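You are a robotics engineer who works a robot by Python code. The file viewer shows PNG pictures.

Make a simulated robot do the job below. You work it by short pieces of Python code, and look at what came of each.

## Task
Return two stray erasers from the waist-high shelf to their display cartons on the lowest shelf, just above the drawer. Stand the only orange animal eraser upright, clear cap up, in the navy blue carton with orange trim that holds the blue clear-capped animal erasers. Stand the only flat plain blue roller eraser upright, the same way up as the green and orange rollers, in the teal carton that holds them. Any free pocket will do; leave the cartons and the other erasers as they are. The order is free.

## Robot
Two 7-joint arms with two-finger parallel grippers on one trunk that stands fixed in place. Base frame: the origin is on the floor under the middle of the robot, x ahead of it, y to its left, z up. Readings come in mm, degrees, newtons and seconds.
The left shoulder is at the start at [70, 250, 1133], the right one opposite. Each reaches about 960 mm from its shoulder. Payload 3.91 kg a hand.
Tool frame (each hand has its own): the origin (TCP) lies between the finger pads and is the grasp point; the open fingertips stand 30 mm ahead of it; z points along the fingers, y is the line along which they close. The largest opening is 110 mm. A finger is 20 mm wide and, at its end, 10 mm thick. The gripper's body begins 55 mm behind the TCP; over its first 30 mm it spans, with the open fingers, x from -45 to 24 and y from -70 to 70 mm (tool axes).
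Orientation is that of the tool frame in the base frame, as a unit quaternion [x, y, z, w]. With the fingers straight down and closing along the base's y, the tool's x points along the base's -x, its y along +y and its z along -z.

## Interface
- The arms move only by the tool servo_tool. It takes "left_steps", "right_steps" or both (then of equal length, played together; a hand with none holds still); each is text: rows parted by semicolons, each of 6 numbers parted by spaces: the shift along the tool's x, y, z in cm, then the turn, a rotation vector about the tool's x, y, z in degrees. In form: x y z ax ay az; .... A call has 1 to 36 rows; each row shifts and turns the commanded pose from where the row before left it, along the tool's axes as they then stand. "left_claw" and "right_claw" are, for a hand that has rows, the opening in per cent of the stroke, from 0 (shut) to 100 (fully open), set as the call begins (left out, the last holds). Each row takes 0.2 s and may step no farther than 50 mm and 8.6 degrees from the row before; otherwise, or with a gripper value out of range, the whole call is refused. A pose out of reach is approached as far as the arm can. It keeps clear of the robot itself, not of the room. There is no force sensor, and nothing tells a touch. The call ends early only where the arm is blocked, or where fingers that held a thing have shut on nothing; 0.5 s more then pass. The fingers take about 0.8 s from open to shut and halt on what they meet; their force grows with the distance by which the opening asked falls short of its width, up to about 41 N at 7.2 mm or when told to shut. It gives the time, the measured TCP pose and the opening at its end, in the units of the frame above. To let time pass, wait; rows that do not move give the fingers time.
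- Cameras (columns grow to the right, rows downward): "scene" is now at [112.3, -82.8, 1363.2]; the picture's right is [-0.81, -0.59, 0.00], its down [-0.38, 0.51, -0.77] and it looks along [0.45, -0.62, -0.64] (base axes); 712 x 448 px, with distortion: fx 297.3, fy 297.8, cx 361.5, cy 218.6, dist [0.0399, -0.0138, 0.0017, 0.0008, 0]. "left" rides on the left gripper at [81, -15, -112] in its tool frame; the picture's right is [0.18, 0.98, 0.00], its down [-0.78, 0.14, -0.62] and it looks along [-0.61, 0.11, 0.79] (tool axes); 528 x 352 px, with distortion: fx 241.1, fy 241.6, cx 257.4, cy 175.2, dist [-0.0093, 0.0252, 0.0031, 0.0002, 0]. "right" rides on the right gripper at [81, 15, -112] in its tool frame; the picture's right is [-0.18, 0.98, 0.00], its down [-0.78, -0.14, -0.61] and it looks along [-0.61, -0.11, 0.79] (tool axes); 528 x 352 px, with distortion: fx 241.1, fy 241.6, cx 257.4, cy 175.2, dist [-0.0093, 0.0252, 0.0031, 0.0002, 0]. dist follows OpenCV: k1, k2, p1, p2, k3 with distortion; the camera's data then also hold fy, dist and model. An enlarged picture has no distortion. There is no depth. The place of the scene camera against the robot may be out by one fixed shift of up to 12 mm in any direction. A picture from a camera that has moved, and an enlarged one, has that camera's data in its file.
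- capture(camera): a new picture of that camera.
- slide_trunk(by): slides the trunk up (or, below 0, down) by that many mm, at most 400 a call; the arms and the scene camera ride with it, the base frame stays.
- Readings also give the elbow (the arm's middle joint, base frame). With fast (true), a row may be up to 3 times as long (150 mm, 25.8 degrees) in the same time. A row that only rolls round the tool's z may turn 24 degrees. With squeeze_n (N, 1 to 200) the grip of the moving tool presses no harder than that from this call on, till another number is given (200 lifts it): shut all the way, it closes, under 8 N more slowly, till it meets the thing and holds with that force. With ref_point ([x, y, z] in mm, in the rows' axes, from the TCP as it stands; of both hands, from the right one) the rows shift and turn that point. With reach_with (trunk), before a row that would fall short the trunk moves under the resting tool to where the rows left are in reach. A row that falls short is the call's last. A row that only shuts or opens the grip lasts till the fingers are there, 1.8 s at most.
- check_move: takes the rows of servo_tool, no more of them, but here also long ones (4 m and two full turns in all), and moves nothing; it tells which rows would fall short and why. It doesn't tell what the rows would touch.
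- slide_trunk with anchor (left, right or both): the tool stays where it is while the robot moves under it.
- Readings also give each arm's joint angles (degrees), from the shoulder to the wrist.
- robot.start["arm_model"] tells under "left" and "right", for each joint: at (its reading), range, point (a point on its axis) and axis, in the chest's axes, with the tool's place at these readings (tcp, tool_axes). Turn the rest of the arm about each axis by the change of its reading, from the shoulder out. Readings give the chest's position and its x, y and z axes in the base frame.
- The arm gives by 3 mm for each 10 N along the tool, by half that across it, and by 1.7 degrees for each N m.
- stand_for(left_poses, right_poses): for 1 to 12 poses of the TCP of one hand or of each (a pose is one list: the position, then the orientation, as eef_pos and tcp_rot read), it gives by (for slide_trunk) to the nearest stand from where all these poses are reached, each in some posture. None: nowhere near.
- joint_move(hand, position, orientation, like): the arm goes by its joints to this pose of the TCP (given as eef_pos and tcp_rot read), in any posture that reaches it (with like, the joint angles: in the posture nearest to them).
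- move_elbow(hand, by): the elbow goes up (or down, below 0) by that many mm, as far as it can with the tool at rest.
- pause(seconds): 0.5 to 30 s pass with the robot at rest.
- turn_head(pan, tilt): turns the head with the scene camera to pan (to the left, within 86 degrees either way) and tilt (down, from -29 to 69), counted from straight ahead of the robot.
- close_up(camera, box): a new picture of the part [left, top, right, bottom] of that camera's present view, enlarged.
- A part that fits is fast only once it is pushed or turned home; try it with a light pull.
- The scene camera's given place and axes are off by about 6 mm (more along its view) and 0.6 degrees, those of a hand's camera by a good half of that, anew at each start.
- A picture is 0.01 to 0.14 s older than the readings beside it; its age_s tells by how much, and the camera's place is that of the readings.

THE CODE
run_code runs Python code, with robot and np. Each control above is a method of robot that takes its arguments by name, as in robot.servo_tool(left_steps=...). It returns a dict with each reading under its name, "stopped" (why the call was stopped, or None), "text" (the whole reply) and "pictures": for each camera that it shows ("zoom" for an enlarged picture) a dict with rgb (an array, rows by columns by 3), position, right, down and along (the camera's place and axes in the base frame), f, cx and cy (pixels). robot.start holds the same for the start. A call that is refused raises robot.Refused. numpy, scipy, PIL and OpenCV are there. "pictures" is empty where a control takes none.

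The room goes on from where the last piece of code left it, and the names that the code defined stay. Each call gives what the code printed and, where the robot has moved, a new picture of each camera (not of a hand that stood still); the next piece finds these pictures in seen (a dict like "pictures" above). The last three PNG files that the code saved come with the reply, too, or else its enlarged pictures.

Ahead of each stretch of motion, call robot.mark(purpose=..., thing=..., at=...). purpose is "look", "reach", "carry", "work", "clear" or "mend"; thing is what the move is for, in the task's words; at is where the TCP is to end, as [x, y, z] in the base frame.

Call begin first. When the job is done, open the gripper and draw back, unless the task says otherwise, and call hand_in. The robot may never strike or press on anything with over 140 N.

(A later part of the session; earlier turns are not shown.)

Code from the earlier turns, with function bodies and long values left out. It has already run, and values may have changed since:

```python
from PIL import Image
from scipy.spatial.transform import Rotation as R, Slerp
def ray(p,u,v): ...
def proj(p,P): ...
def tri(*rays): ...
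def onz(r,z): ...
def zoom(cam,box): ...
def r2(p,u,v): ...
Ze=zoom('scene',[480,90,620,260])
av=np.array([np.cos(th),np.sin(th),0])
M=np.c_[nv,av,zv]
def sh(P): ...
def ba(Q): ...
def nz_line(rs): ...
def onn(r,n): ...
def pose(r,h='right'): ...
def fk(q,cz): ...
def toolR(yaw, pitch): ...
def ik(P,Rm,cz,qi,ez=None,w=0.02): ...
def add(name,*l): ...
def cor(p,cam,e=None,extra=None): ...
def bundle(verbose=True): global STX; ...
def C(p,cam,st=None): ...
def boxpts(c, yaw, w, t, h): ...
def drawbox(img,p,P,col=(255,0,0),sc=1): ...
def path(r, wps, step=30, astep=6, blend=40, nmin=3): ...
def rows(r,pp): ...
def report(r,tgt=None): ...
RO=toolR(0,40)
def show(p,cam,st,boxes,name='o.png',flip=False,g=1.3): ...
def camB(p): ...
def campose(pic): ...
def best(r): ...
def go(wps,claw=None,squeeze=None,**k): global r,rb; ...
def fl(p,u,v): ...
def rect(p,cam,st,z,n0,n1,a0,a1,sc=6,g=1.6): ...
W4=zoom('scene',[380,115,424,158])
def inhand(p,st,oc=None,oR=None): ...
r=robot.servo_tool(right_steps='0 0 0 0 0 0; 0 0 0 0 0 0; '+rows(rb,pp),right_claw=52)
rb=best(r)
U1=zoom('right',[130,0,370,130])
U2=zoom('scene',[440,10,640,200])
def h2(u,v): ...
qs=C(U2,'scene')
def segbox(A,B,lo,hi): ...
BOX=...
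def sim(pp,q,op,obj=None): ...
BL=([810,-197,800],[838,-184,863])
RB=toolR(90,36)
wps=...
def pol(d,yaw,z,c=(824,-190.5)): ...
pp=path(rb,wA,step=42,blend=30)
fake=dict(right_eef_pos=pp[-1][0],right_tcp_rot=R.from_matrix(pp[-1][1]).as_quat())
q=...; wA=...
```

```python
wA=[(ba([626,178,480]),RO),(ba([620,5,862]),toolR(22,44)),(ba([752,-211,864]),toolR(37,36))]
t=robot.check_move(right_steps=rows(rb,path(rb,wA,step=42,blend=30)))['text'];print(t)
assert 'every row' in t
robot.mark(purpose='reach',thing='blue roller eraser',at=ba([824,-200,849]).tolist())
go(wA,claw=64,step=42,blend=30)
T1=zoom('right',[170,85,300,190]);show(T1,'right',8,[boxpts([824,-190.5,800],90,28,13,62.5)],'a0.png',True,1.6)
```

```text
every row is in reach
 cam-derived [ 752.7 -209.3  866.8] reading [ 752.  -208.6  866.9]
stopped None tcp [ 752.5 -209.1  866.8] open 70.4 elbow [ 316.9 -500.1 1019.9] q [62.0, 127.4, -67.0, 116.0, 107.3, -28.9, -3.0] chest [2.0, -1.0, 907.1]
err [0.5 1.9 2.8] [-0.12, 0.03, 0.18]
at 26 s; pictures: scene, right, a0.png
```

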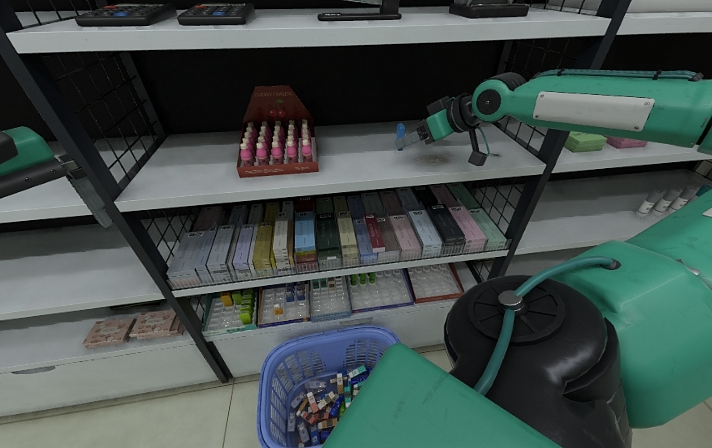

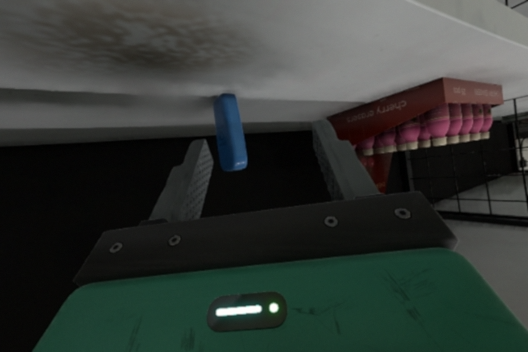

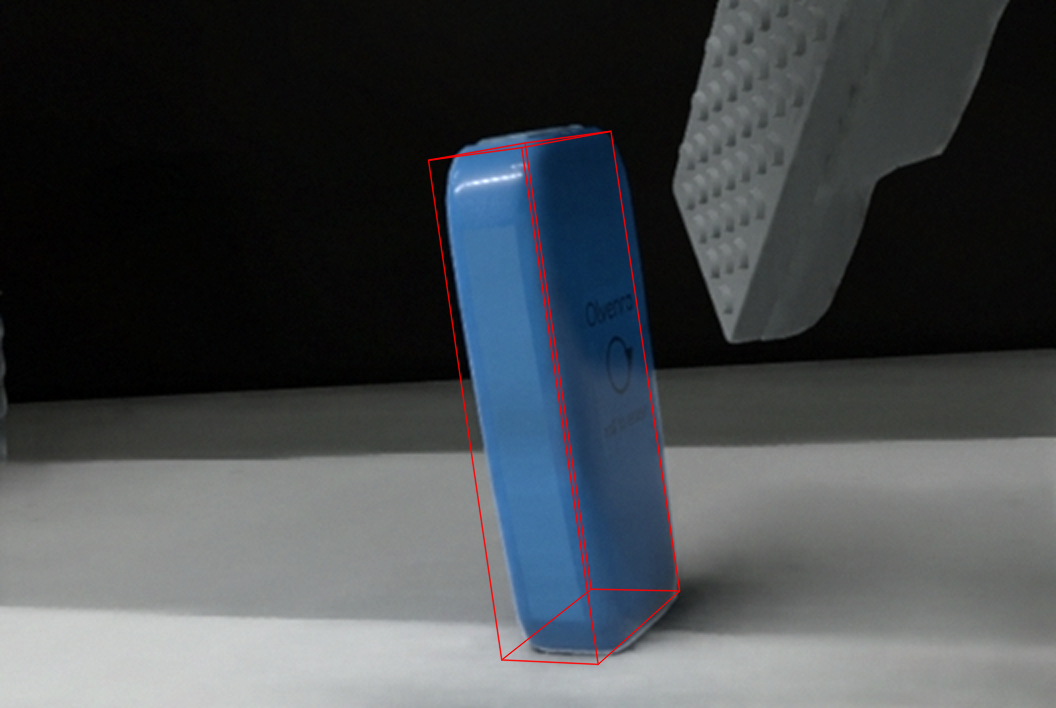

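```python
add('bl1',('right',8,T1,*fl(T1,463,229)),('scene',5,W4,*h2(706,352)))
add('bl2',('right',8,T1,*fl(T1,513,224)),('scene',5,W4,*h2(764,348)))
add('btop',('scene',5,W4,*h2(707,209)))
PT=bundle(False)
for k in('bl1','bl2','btop'):print(k,sh(PT[k]))
print(STX[('right',8)])
def ona(r_,a_):
    o,d=r_; return o+d*(a_-o@av)/(d@av)
print('logo',sh(ona(ray(C(T1,'right',8),*fl(T1,618,366)),-197)),sh(ona(ray(C(W4,'scene',5),*h2(626,463)),-184)))
cB=(825.5,-190.7)
wB=[pol(35,64,856,cB),pol(9.7,90,850,cB)]
pp=path(rb,wB,step=25,astep=6,blend=30)
sim(pp,np.array(r['right_joint angles']),70,BL)
print(robot.check_move(right_steps=rows(rb,pp))['text'])
T2=zoom('scene',[380,20,600,190]);show(T2,'scene',8,[],'a0.png')
```

```text
bl1 [ 809.  -187.6  852.7]
bl2 [ 809.  -194.5  852.7]
btop [ 823.3 -190.5  863.4]
[ 0.1 -0.4 -0.   0.   0.   0. ]
logo [ 828.2 -197.   831.6] [ 825.1 -184.   832.3]
[ 757. -210.  866.] [ 64. 126. -69. 114. 110. -31.  -8.] 0.0 el [ 324. -502. 1010.] up 31 hand 40 cam 64 obj 22
[ 765. -212.  864.] [ 69. 124. -71. 111. 115. -35. -17.] 0.0 el [ 334. -505.  989.] up 24 hand 38 cam 54 obj 19
[ 778. -215.  862.] [ 74. 121. -73. 106. 121. -40. -28.] 0.0 el [ 350. -504.  965.] up 19 hand 36 cam 41 obj 18
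[ 790. -218.  860.] [ 78. 118. -75. 100. 126. -46. -38.] 0.0 el [ 367. -500.  948.] up 21 hand 33 cam 36 obj 16
[ 802. -220.  857.] [ 81. 115. -76.  95. 130. -52. -46.] 0.0 el [ 385. -494.  937.] up 23 hand 31 cam 34 obj 16
[ 810. -219.  856.] [ 82. 112. -77.  90. 134. -58. -53.] 0.0 el [ 403. -487.  930.] up 25 hand 29 cam 32 obj 18
[ 815. -215.  854.] [ 84. 109. -78.  85. 136. -64. -59.] 0.0 el [ 419. -478.  925.] up 27 hand 28 cam 30 obj 18
[ 819. -210.  853.] [ 84. 106. -78.  82. 138. -69. -65.] 0.0 el [ 436. -469.  922.] up 28 hand 26 cam 29 obj 18
[ 822. -205.  851.] [ 85. 103. -78.  77. 139. -75. -69.] 0.0 el [ 452. -458.  919.] up 29 hand 25 cam 27 obj 19
[ 824. -202.  850.] [ 85. 101. -78.  75. 140. -78. -72.] 0.0 el [ 464. -450.  918.] up 30 hand 24 cam 26 obj 20
[ 826. -200.  850.] [ 85. 100. -78.  73. 140. -80. -74.] 0.0 el [ 469. -446.  917.] up 31 hand 24 cam 26 obj 19
every row is in reach
at 26 s; pictures: scene, a0.png
```

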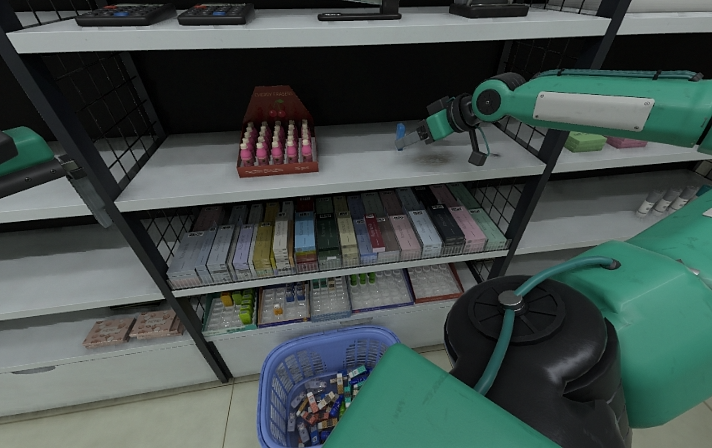

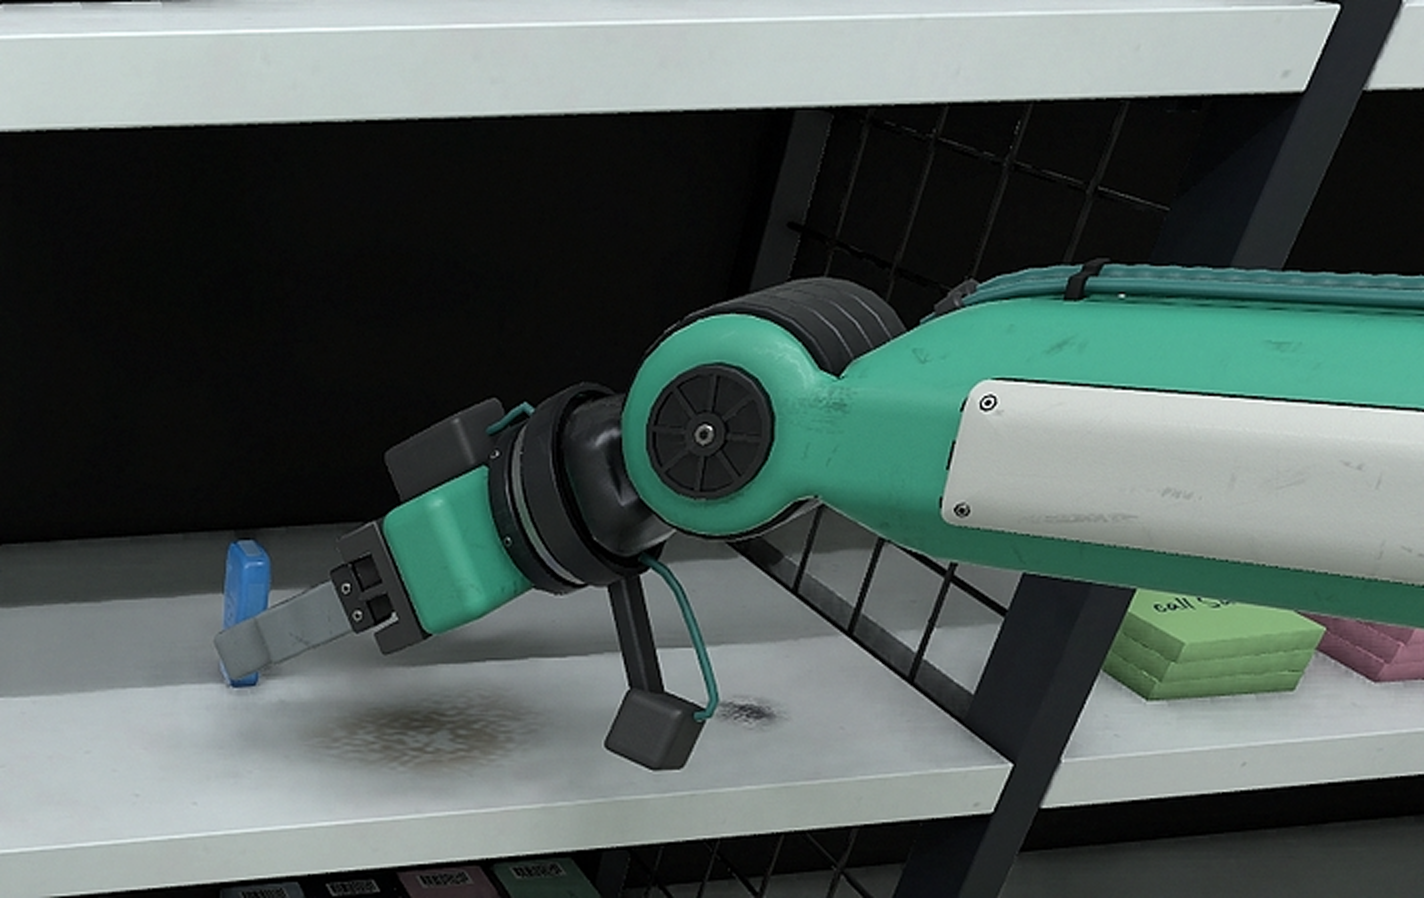

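```python
wB=[pol(35,64,858,cB),pol(9.7,90,853,cB)]
go(wB,step=25,astep=6,blend=30)
T3=zoom('right',[175,70,345,195]);show(T3,'right',10,[boxpts([*cB,801],90,33,13,62.5)],'a0.png',True,1.8)
T4=zoom('scene',[370,80,470,170]);show(T4,'scene',10,[],'a1.png')
```

```text
cam-derived [ 824.5 -200.4  851.5] reading [ 825.  -200.5  851.3]
stopped None tcp [ 824.7 -200.5  851.5] open 70.4 elbow [ 467.9 -451.5  918.3] q [84.9, 100.8, -77.0, 73.8, 140.3, -80.4, -73.3] chest [3.5, -2.8, 906.8]
err [-0.8 -0.1 -1.5] [0.27, -0.01, 0.19]
at 29 s; pictures: scene, right, a0.png, a1.png
```

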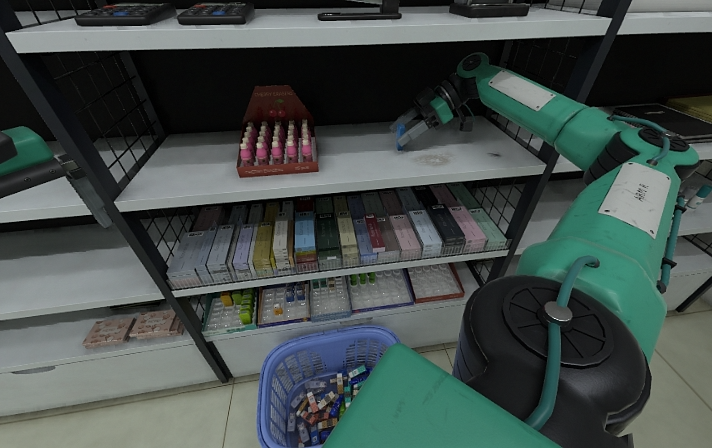

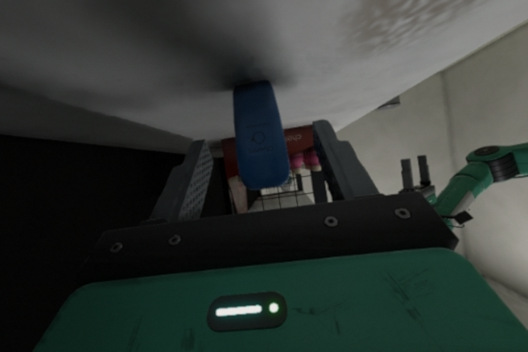

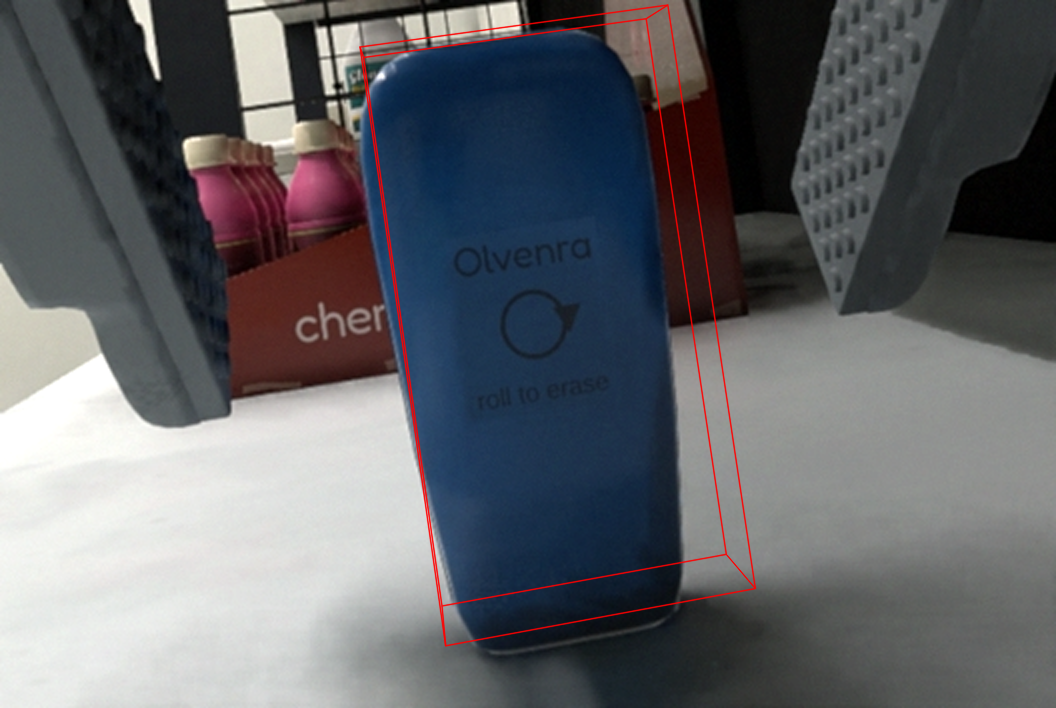

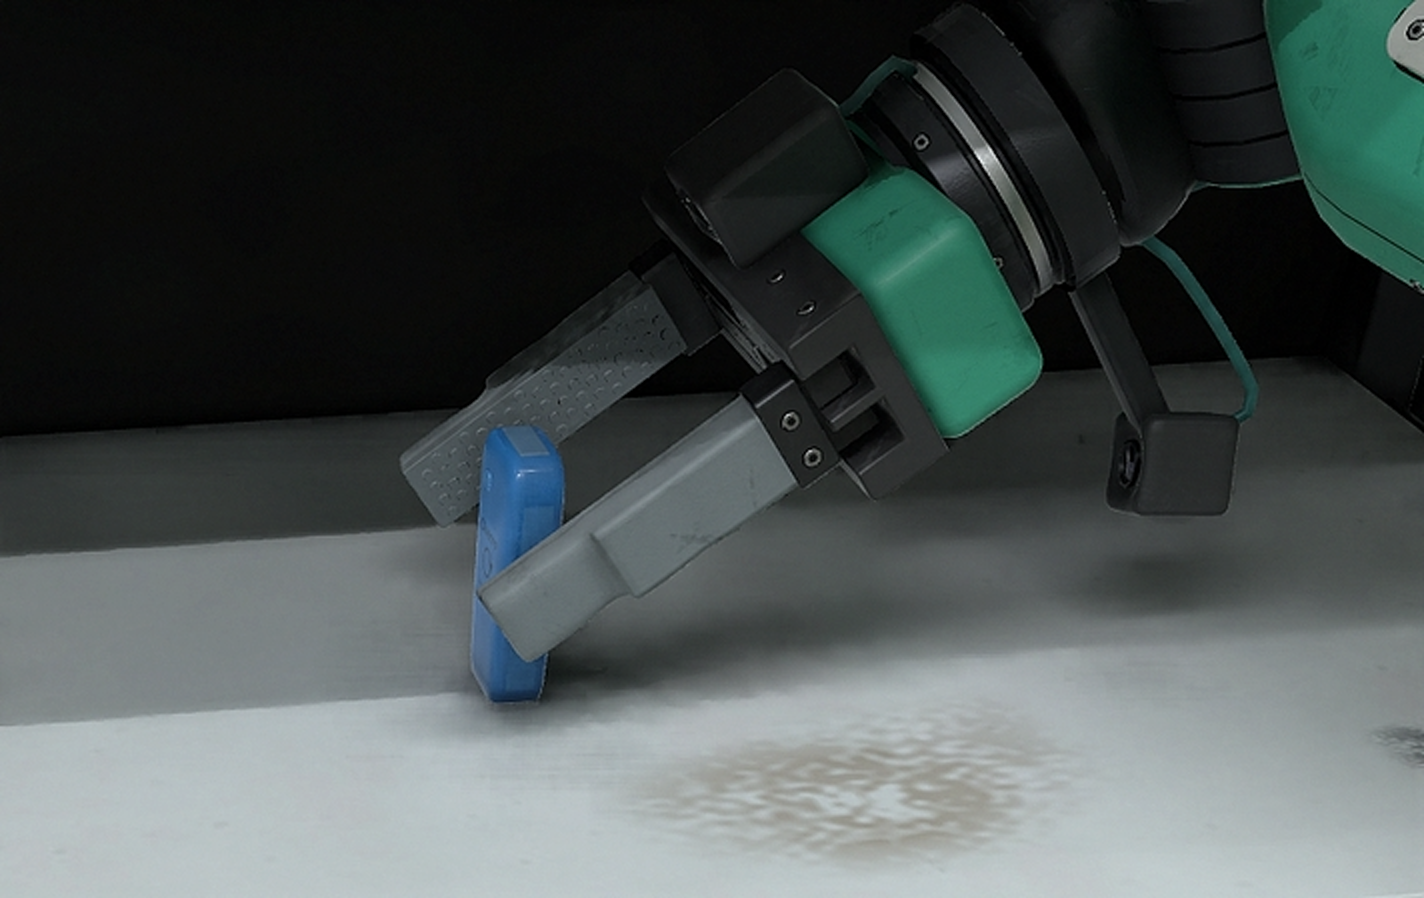

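```python
q=C(T3,'right');lg=sh(ona(ray(q,*fl(T3,534,324)),-197));print('logo',lg,[sh(ona(ray(q,*fl(T3,*u)),-193)) for u in[(362,130),(642,95),(455,610),(683,575)]],sh(ona(ray(q,*fl(T3,575,641)),-196)))
dy=sh(campose(T3)[0])[0]-lg[0];print(dy);assert abs(dy)<3
r=robot.servo_tool(right_steps=f'0 {dy/10:.3f} 0 0 0 0; 0 0 0 0 0 0; 0 0 0 0 0 0; 0 0 0 0 0 0',right_claw=0,squeeze_n=28);rb=best(r);report(rb)
T5=zoom('right',[175,70,345,195]);show(T5,'right',11,[boxpts([lg[0],-190.6,799.5],90,31,13,62.5)],'a0.png',True,1.8)
T6=zoom('scene',[380,112,430,158]);show(T6,'scene',10,[],'a1.png')
```

```text
logo [ 822.9 -197.   832.1] [array([ 807.9, -193. ,  855. ]), array([ 838.6, -193. ,  854.4]), array([ 810.5, -193. ,  803. ]), array([ 835.3, -193. ,  802.3])] [ 822.4 -196.   798.6]
1.6308017195174216
 cam-derived [ 823.1 -201.4  852. ] reading [ 822.2 -200.6  852.9]
stopped None tcp [ 822.8 -201.1  852.2] open 31.6 elbow [ 465.7 -447.8  919. ] q [84.8, 101.1, -77.0, 74.5, 140.3, -80.2, -73.1] chest [3.4, -2.7, 906.8]
at 30 s; pictures: scene, right, a0.png, a1.png
```

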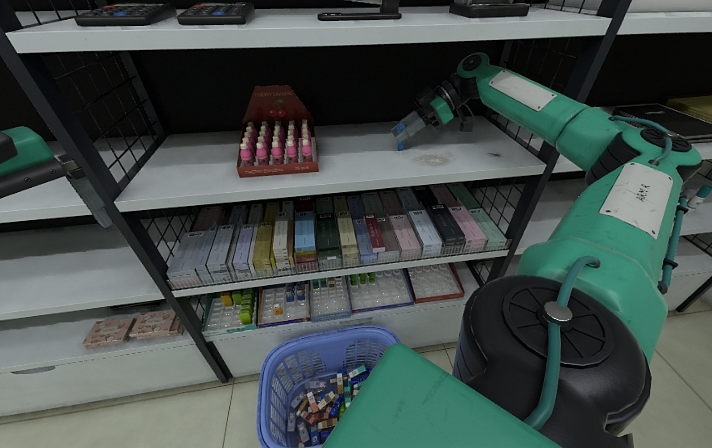

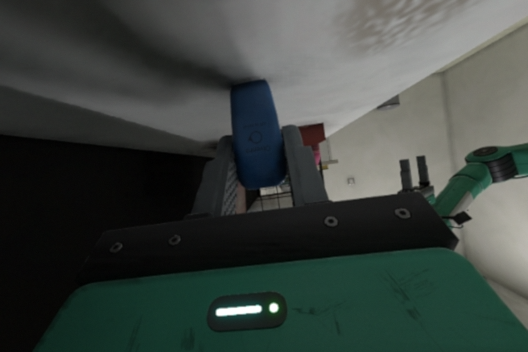

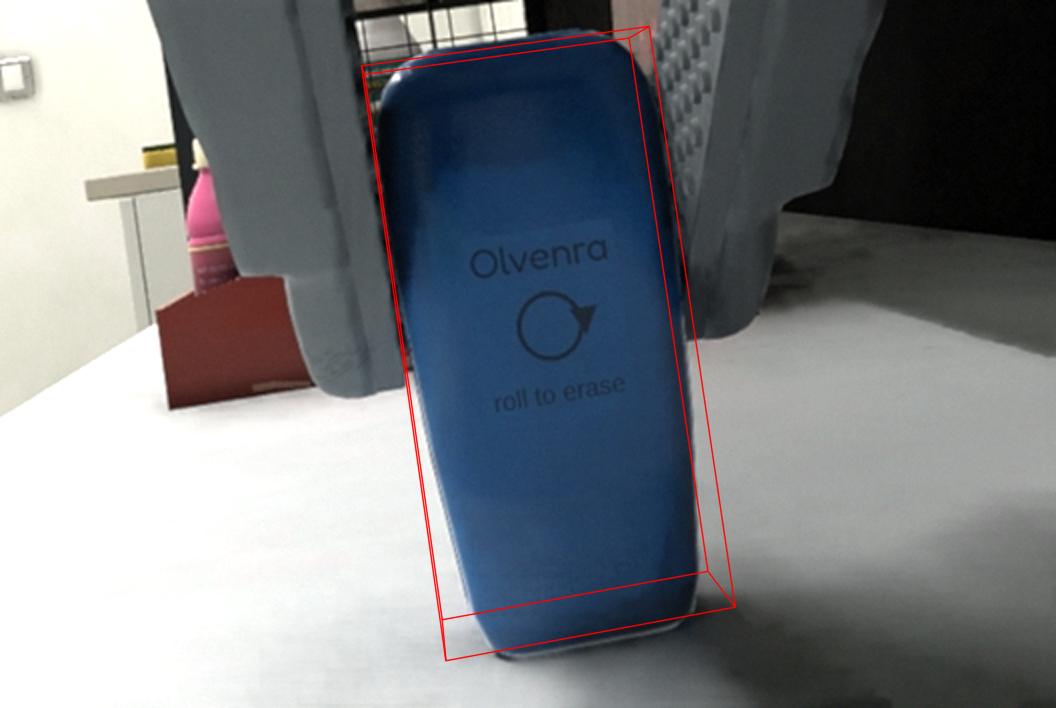

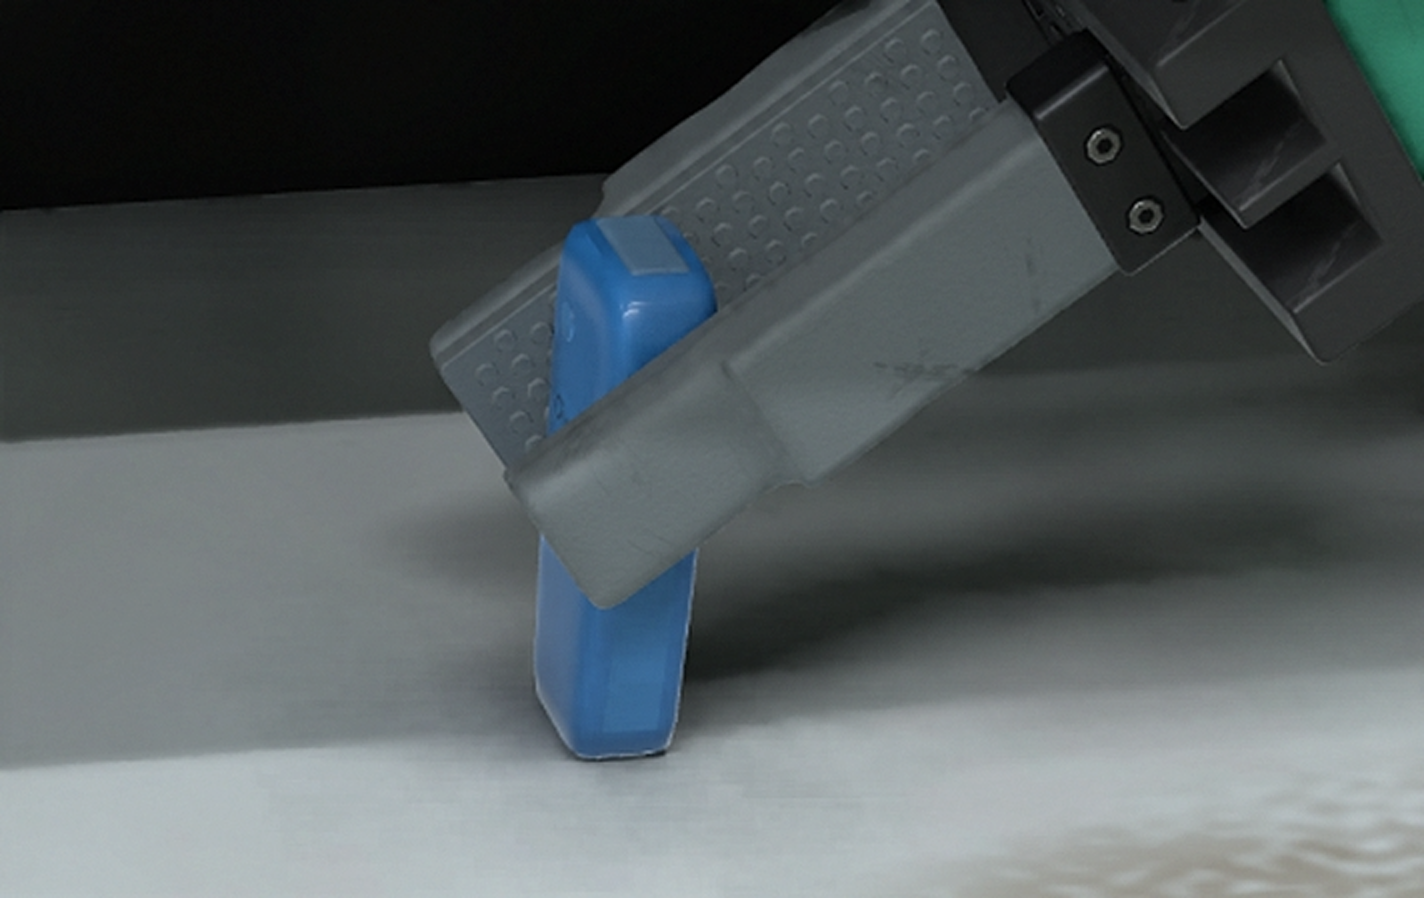

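```python
qT=C(T5,'right');lgB=ona(ray(qT,*fl(T5,550,326)),-197.2);print('logo',sh(lgB))
BC=sh(lgB)+[0,6.6,-33.2];B_cam=camB(qT).T@(ba(BC)-qT['position']);B_camR=camB(qT).T@M@R.from_euler('z',90,degrees=True).as_matrix()
K1=zoom('scene',[198,285,262,340]);K2=zoom('left',[145,45,220,110]);K3=zoom('scene',[150,260,250,390]);K4=zoom('left',[160,55,250,165])
Image.fromarray(rect(K1,'scene',11,299.5,685,830,255,430,g=1.6)).save('a0.png')
Image.fromarray(rect(K2,'left',11,299.5,685,830,255,430,g=1.6)).save('a1.png')
show(K3,'scene',11,[],'a2.png',g=1.8)
# rail width from the hand camera
pic=C(seen['right'],'right');pT,RT=campose(seen['right'])
for u in[(74,281),(460,240),(104,229),(420,191)]:
    o,d=ray(pic,*u);o=RT.T@(o-pT);d=RT.T@d;print([o+d*(x-o[0])/d[0] for x in(24,20)])
```

```text
logo [ 823.2 -197.2  831.9]
[array([ 24. , -53.5, -74.1]), array([ 20. , -58. , -71.5])]
[array([ 24. ,  54.8, -73.9]), array([ 20. ,  57.6, -71.3])]
[array([ 24. , -54.8, -54.3]), array([ 20. , -59.4, -50.4])]
[array([ 24. ,  54.8, -55.4]), array([ 20. ,  57.6, -51.6])]
at 30 s; pictures: a0.png, a1.png, a2.png
```

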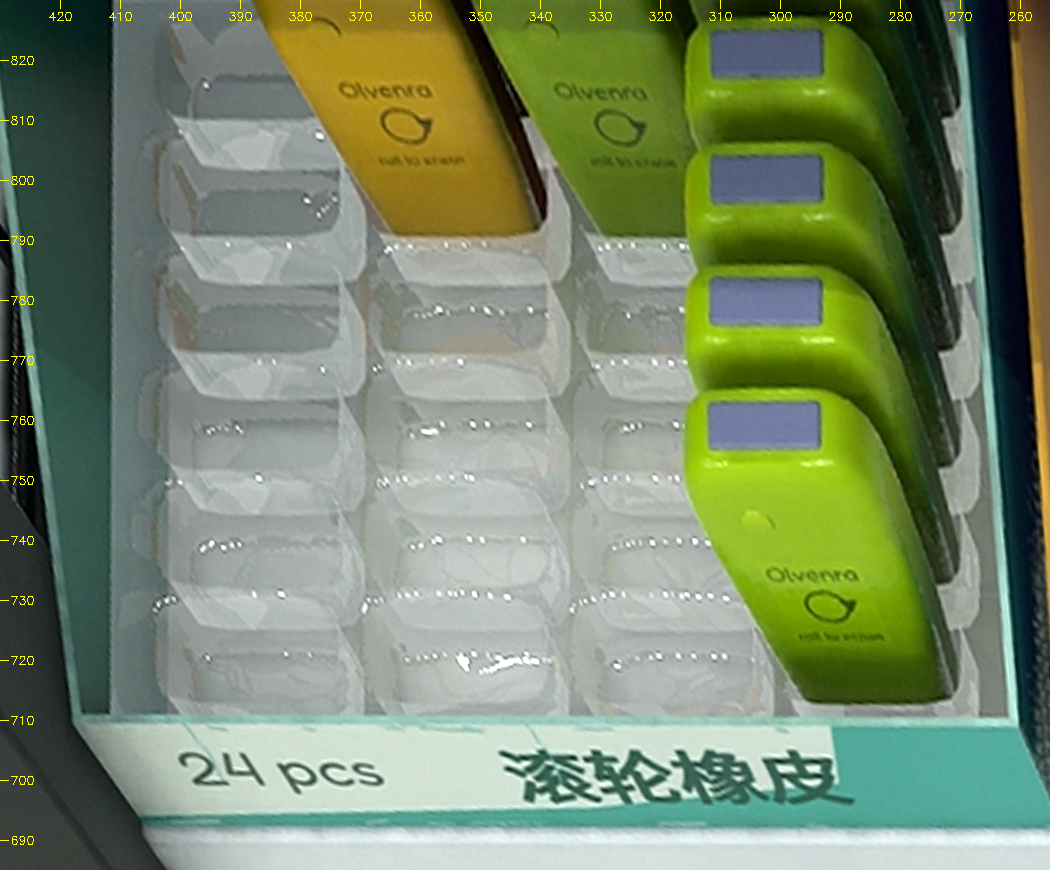

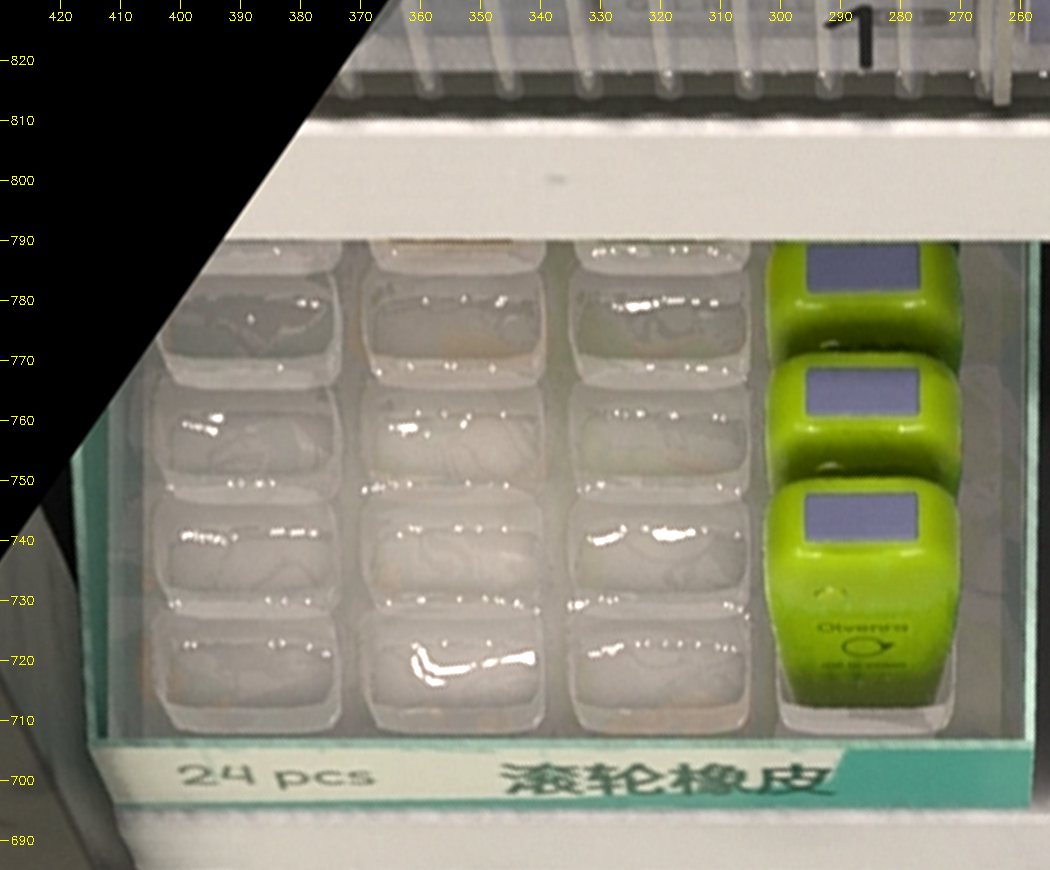

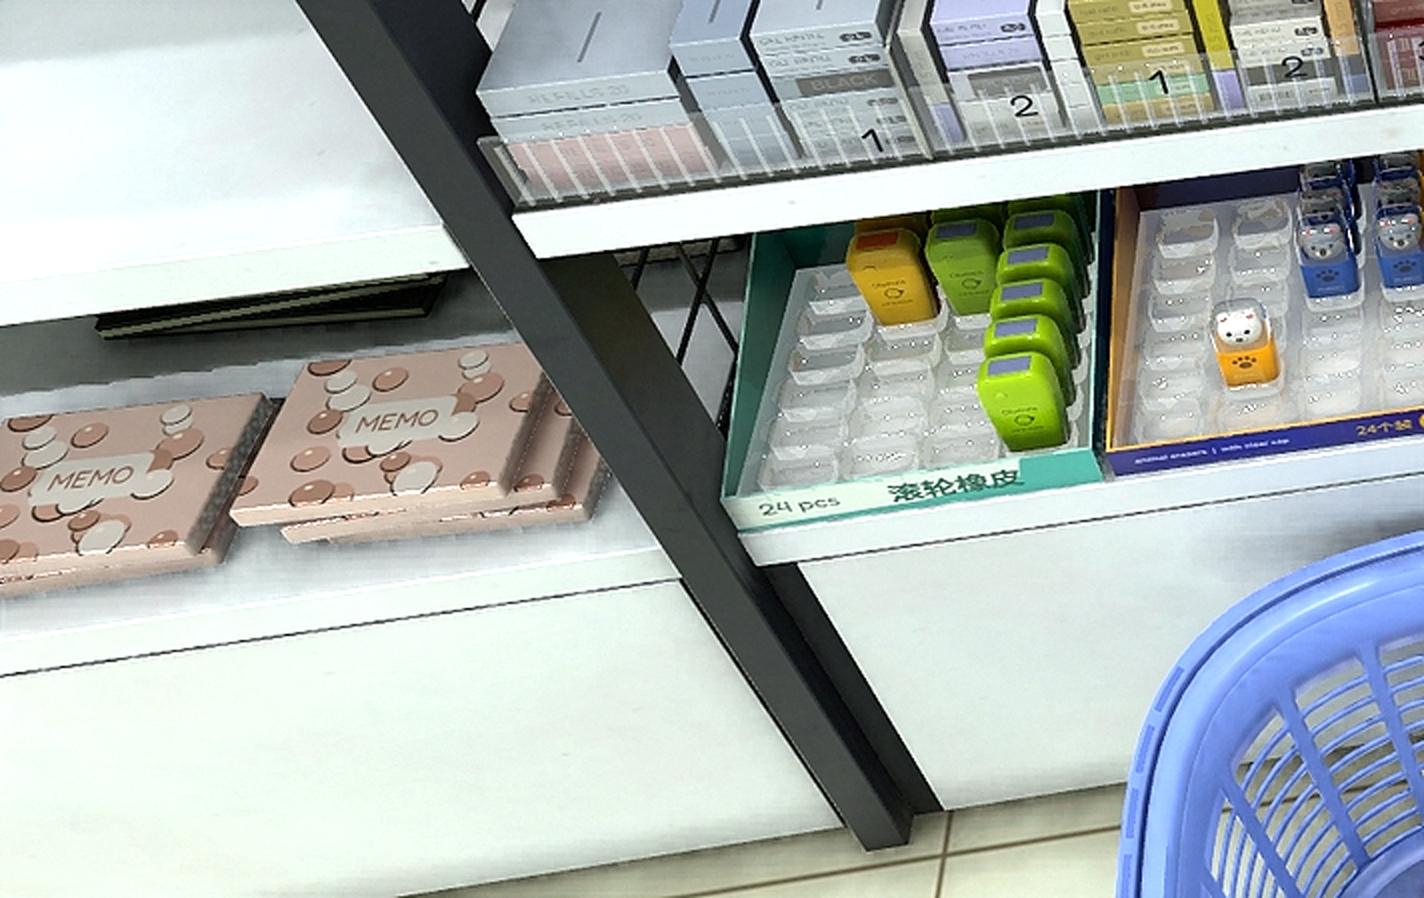

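```python
RP=toolR(0,36)
wC=[(ba([821,-201,872]),toolR(89,36)),(ba([748,-188,870]),toolR(42,36)),(ba([620,5,868]),toolR(22,42)),(ba([626,325,490]),RP),(ba([660,354.6,405]),RP)]
pp=path(rb,wC,step=38,blend=30)
sim(pp,np.array(r['right_joint angles']),32)
print(len(pp),robot.check_move(right_steps=rows(rb,pp))['text'])
```

```text
[ 822. -201.  864.] [ 85. 101. -76.  74. 140. -81. -72.] 0.0 el [ 466. -449.  918.] up 17 hand 38 cam 40 obj 0
[ 817. -200.  870.] [ 85. 103. -75.  77. 139. -78. -68.] 0.0 el [ 456. -456.  919.] up 11 hand 44 cam 46 obj 0
[ 808. -199.  872.] [ 85. 106. -75.  83. 137. -71. -63.] 0.0 el [ 437. -468.  922.] up 9 hand 45 cam 48 obj 0
[ 799. -197.  871.] [ 84. 109. -75.  89. 135. -65. -57.] 0.0 el [ 418. -479.  925.] up 9 hand 45 cam 47 obj 0
[ 790. -195.  871.] [ 83. 112. -75.  94. 132. -59. -50.] 0.0 el [ 399. -488.  930.] up 10 hand 45 cam 47 obj 0
[ 781. -194.  871.] [ 81. 115. -74.  99. 129. -53. -43.] 0.0 el [ 382. -495.  938.] up 10 hand 45 cam 47 obj 0
[ 772. -192.  871.] [ 78. 118. -73. 104. 125. -47. -35.] 0.0 el [ 366. -501.  948.] up 10 hand 44 cam 47 obj 0
[ 763. -191.  870.] [ 75. 120. -72. 109. 120. -42. -26.] 0.0 el [ 351. -504.  963.] up 14 hand 44 cam 53 obj 0
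[ 753. -188.  870.] [ 70. 123. -70. 113. 113. -36. -15.] 0.0 el [ 338. -505.  983.] up 22 hand 44 cam 62 obj 0
[ 740. -174.  870.] [ 65. 125. -66. 118. 104. -32.  -0.] 0.0 el [ 332. -501. 1006.] up 35 hand 43 cam 77 obj 0
[ 720. -146.  870.] [ 61. 125. -62. 124.  91. -33.  18.] 0.0 el [ 337. -497. 1018.] up 52 hand 43 cam 97 obj 0
[ 700. -115.  869.] [ 61. 122. -59. 129.  79. -38.  35.] 0.0 el [ 352. -493. 1013.] up 70 hand 42 cam 118 obj 0
[679. -85. 869.] [ 61. 118. -55. 134.  70. -47.  48.] 0.0 el [ 377. -487. 1003.] up 90 hand 42 cam 140 obj 0
[659. -54. 869.] [ 60. 112. -50. 138.  65. -57.  59.] 0.0 el [ 412. -474.  989.] up 110 hand 41 cam 162 obj 0
[639. -23. 868.] [ 59. 104. -45. 141.  62. -71.  66.] 0.0 el [ 459. -450.  962.] up 130 hand 47 cam 184 obj 0
[624.   6. 861.] [ 59.  94. -43. 142.  58. -83.  72.] 0.0 el [ 507. -413.  927.] postR 128 hand 51 cam 197 obj 0
[620.  31. 838.] [ 58.  86. -45. 142.  52. -90.  77.] 0.0 el [ 538. -380.  898.] waist 109 hand 40 cam 195 obj 0
[621.  54. 810.] [ 56.  80. -48. 141.  44. -94.  80.] 0.0 el [ 559. -349.  871.] waist 77 hand 31 cam 191 obj 0
[621.  78. 782.] [ 55.  74. -52. 140.  37. -97.  83.] 0.0 el [ 573. -318.  844.] waist 52 hand 31 cam 190 obj 0
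[622. 102. 754.] [ 53.  68. -55. 137.  31. -99.  85.] 0.0 el [ 582. -288.  818.] waist 37 hand 43 cam 190 obj 0
[622. 126. 725.] [  52.   63.  -58.  134.   25. -101.   87.] 0.0 el [ 587. -259.  794.] waist 30 hand 61 cam 194 obj 0
[623. 149. 697.] [  51.   58.  -61.  130.   20. -102.   89.] 0.0 el [ 588. -232.  771.] waist 29 hand 63 cam 201 obj 0
[623. 173. 669.] [  50.   53.  -64.  125.   15. -102.   90.] 0.0 el [ 587. -205.  751.] waist 33 hand 73 cam 211 obj 0
[624. 197. 641.] [  49.   49.  -66.  120.   12. -102.   92.] 0.0 el [ 583. -179.  732.] waist 42 hand 69 cam 208 obj 0
[624. 221. 613.] [  49.   44.  -68.  115.    8. -101.   94.] 0.0 el [ 577. -153.  715.] waist 55 hand 51 cam 198 obj 0
[624. 245. 585.] [  48.   40.  -70.  109.    6. -101.   96.] 0.0 el [ 569. -128.  700.] waist 69 hand 34 cam 192 obj 0
[625. 268. 557.] [ 48.  35. -71. 102.   3. -99.  98.] 0.0 el [ 559. -102.  686.] waist 85 hand 31 cam 190 obj 0
[625. 292. 529.] [ 47.  31. -72.  95.   1. -98.  99.] 0.0 el [547. -75. 673.] waist 102 hand 31 cam 189 obj 0
[627. 315. 500.] [ 47.  26. -73.  87.  -0. -95. 101.] 0.0 el [533. -49. 663.] gel 115 hand 30 cam 187 obj 0
[634. 332. 470.] [ 47.  23. -74.  79.  -1. -91. 103.] 0.0 el [521. -29. 655.] gel 122 hand 25 cam 180 obj 0
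[647. 343. 438.] [ 46.  20. -74.  71.  -2. -86. 104.] 0.0 el [509. -13. 649.] gel 129 hand 40 cam 170 obj 0
[656. 351. 416.] [ 46.  18. -75.  65.  -3. -82. 105.] 0.0 el [501.  -0. 645.] gel 129 hand 35 cam 162 obj 0
[660. 355. 405.] [ 46.  16. -75.  62.  -3. -80. 105.] 0.0 el [496.   7. 644.] gel 124 hand 31 cam 157 obj 0
33 every row is in reach
at 30 s; pictures: scene
```

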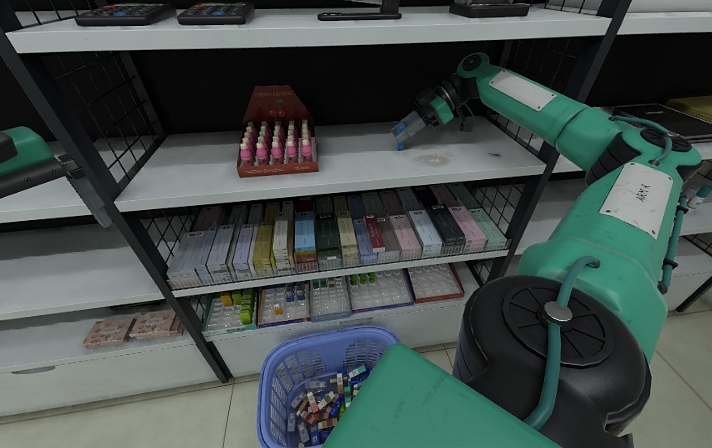

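```python
wC=[(ba([822,-201,865]),toolR(89.5,35)),(ba([748,-188,866]),toolR(42,35)),(ba([618,5,868]),toolR(22,42)),(ba([616,320,495]),RP),(ba([664,354.6,408]),RP)]
t=robot.check_move(right_steps=rows(rb,path(rb,wC,step=38,blend=30)))['text'];print(t)
assert 'every row' in t
robot.mark(purpose='carry',thing='blue roller eraser',at=ba([710,354.6,342]).tolist())
go(wC,step=38,blend=30)
J1=zoom('right',[175,70,345,195]);J2=zoom('right',[115,0,365,140]);J3=zoom('scene',[198,285,262,340])
print(inhand(J1,None,B_cam,B_camR))
show(J1,'right',12,[boxpts(inhand(J1,None,B_cam,B_camR)[0],0,31,13,62.5)],'a0.png',True,1.8);show(J2,'right',12,[],'a1.png',True,1.8);show(J3,'scene',12,[],'a2.png')
```

```text
every row is in reach
 cam-derived [667.4 354.6 405.2] reading [666.1 355.  405.3]
stopped None tcp [667.  354.8 405.2] open 30.0 elbow [470.6  -5.  613.8] q [40.6, 14.5, -62.0, 62.1, -12.7, -78.9, 98.3] chest [4.0, -1.3, 907.6]
err [ 3.   0.2 -2.8] [0.01, -0.06, -0.06]
(array([678.1, 354.5, 352. ]), array([ 0.1,  0.1, -0.2]))
at 38 s; pictures: scene, right, a0.png, a1.png, a2.png
```

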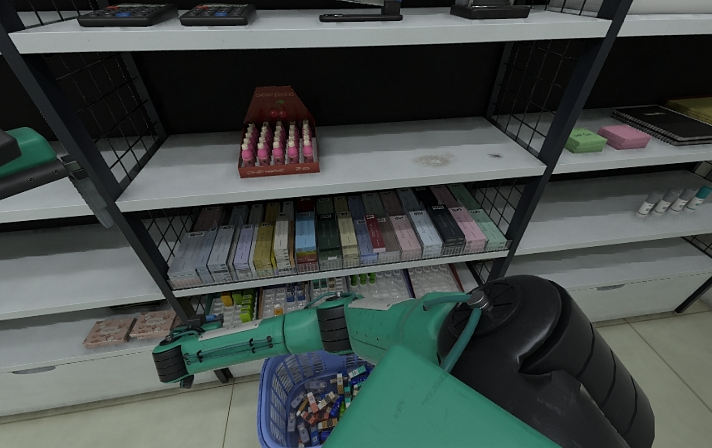

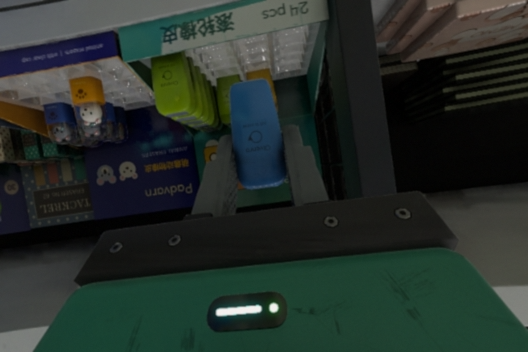

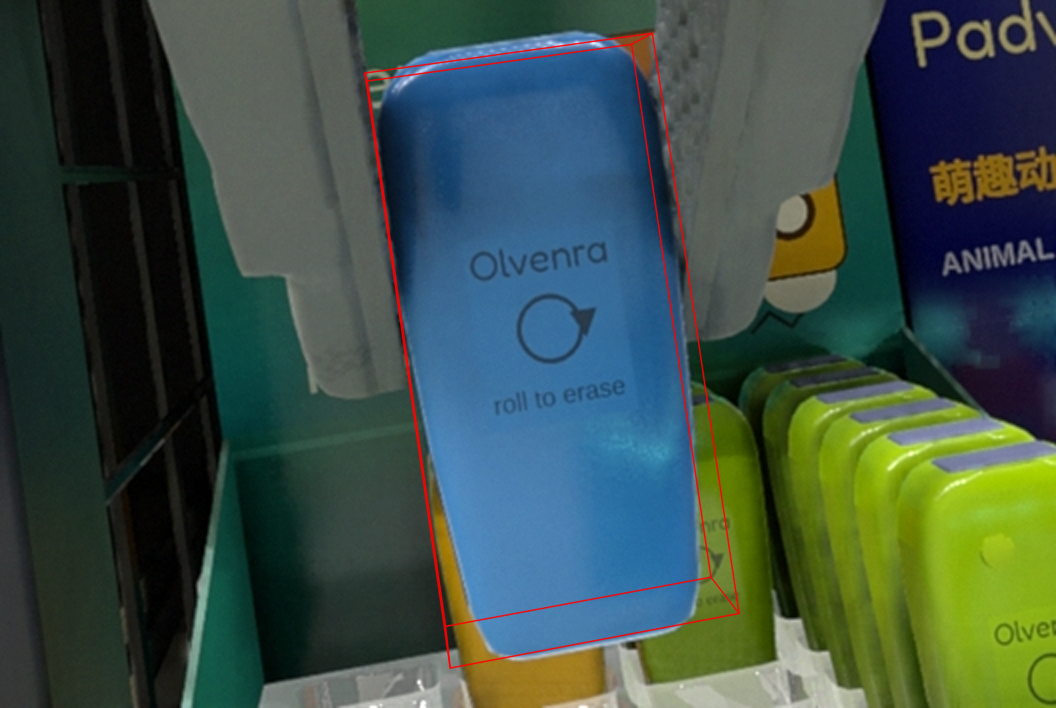

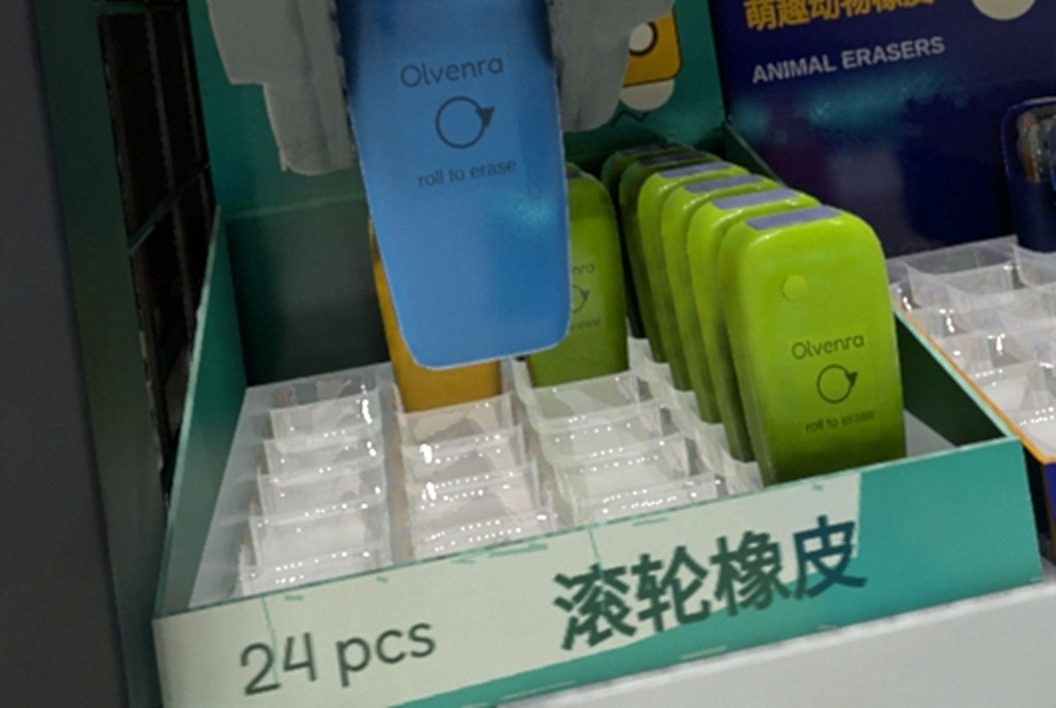

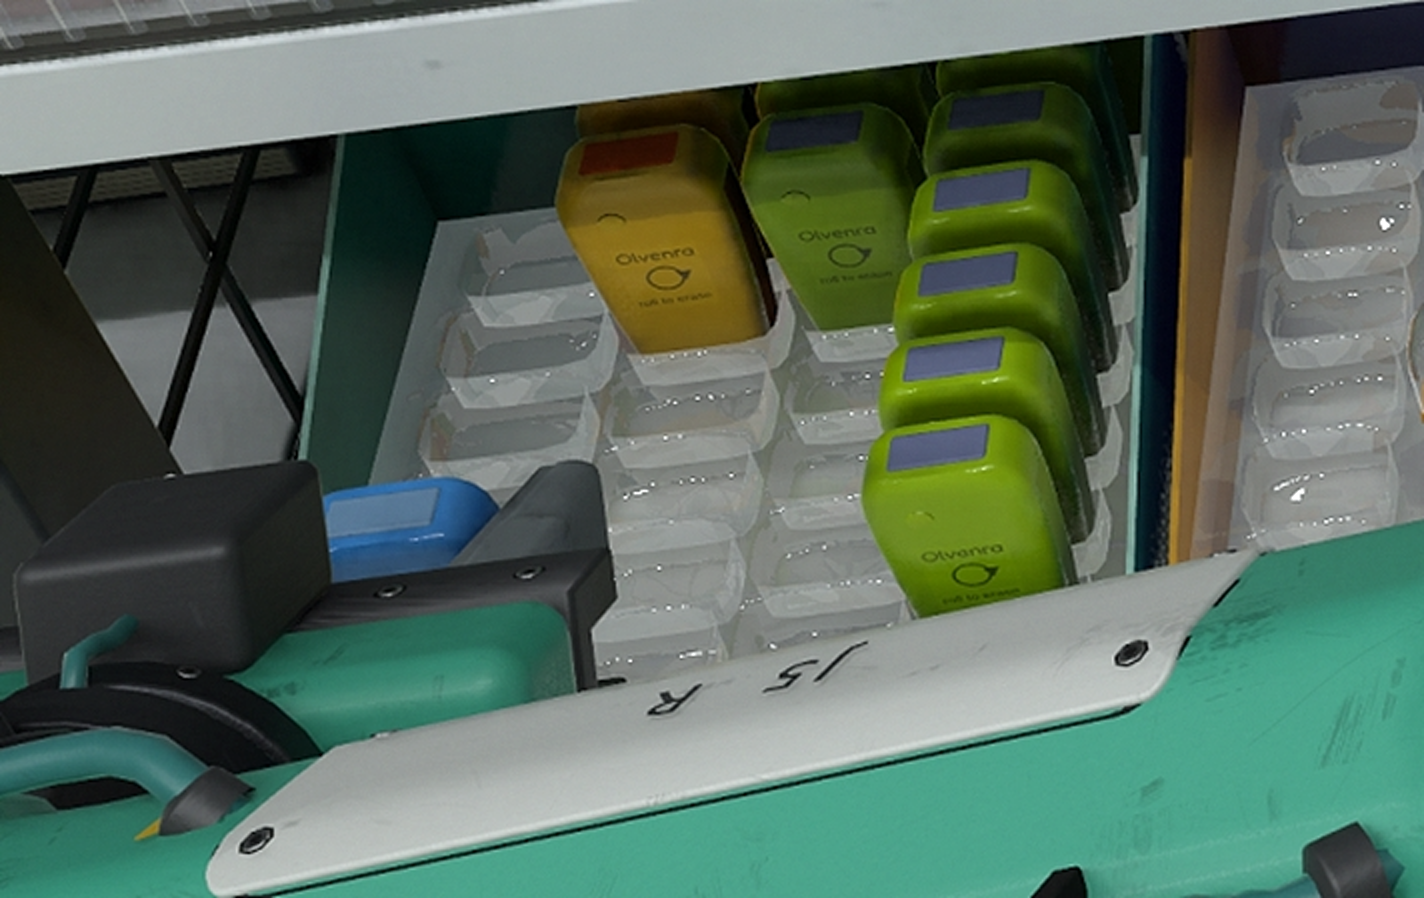

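```python
def unrect(p,cam,st,x,y,z=299.5,n1=830,a1=430,sc=6): return proj(C(p,cam,st),ba([n1-y/sc,a1-x/sc,z]))[0]
add('glogo',('right',12,J2,*fl(J2,835,384)),('scene',12,J3,*h2(974,574)),('scene',11,K1,*unrect(K1,'scene',11,829,606)),('left',11,K2,*unrect(K2,'left',11,863,646)))
add('gtop',('right',12,J2,*fl(J2,793,217)),('scene',12,J3,*h2(938,446)),('scene',11,K1,*unrect(K1,'scene',11,764,426)),('left',11,K2,*unrect(K2,'left',11,861,517)))
add('tFL',('right',12,J2,*fl(J2,153,621)));add('tFR',('right',12,J2,*fl(J2,1021,437)))
add('glogo',('right',7,U1,*fl(U1,25,585)));add('nFL',('right',7,U1,*fl(U1,213,675)));add('nFR',('right',7,U1,*fl(U1,1038,494)));add('kAp',('right',7,U1,*fl(U1,632,357)));add('kBp',('right',7,U1,*fl(U1,767,331)))
PT=bundle(False)
for k in('glogo','gtop','tFL','tFR','kAp','nFL'):print(k,sh(PT[k]))
print(np.round(STX[('right',12)],2).tolist())
print('blue logo now',sh(onn(ray(C(J1,'right',12),*fl(J1,550,328)),inhand(J1,12,B_cam,B_camR)[0][0]-6.6)),inhand(J1,12,B_cam,B_camR))
print('blue window by scene',sh(onz(ray(C(J3,'scene',12),*h2(382,511)),inhand(J1,12,B_cam,B_camR)[0][2]+63.5)))
J4=zoom('right',[190,15,325,100])
Image.fromarray(rect(J4,'right',12,298.5,690,810,290,420,sc=8,g=1.6)).save('a0.png')
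```

```text
glogo [716.9 285.7 317.9]
gtop [724.  285.9 348.6]
tFL [706.  414.1 306.5]
tFR [704.  257.5 307.6]
kAp [776.1 156.1 309.7]
nFL [705.9 252.7 301.3]
[-0.17, -0.08, -0.18, 0.02, -0.02, -0.01]
blue logo now [671.3 354.3 384.9] (array([677.9, 354.3, 351.8]), array([ 0.1,  0. , -0.3]))
blue window by scene [677.8 354.3 415.3]
at 38 s; pictures: a0.png
```

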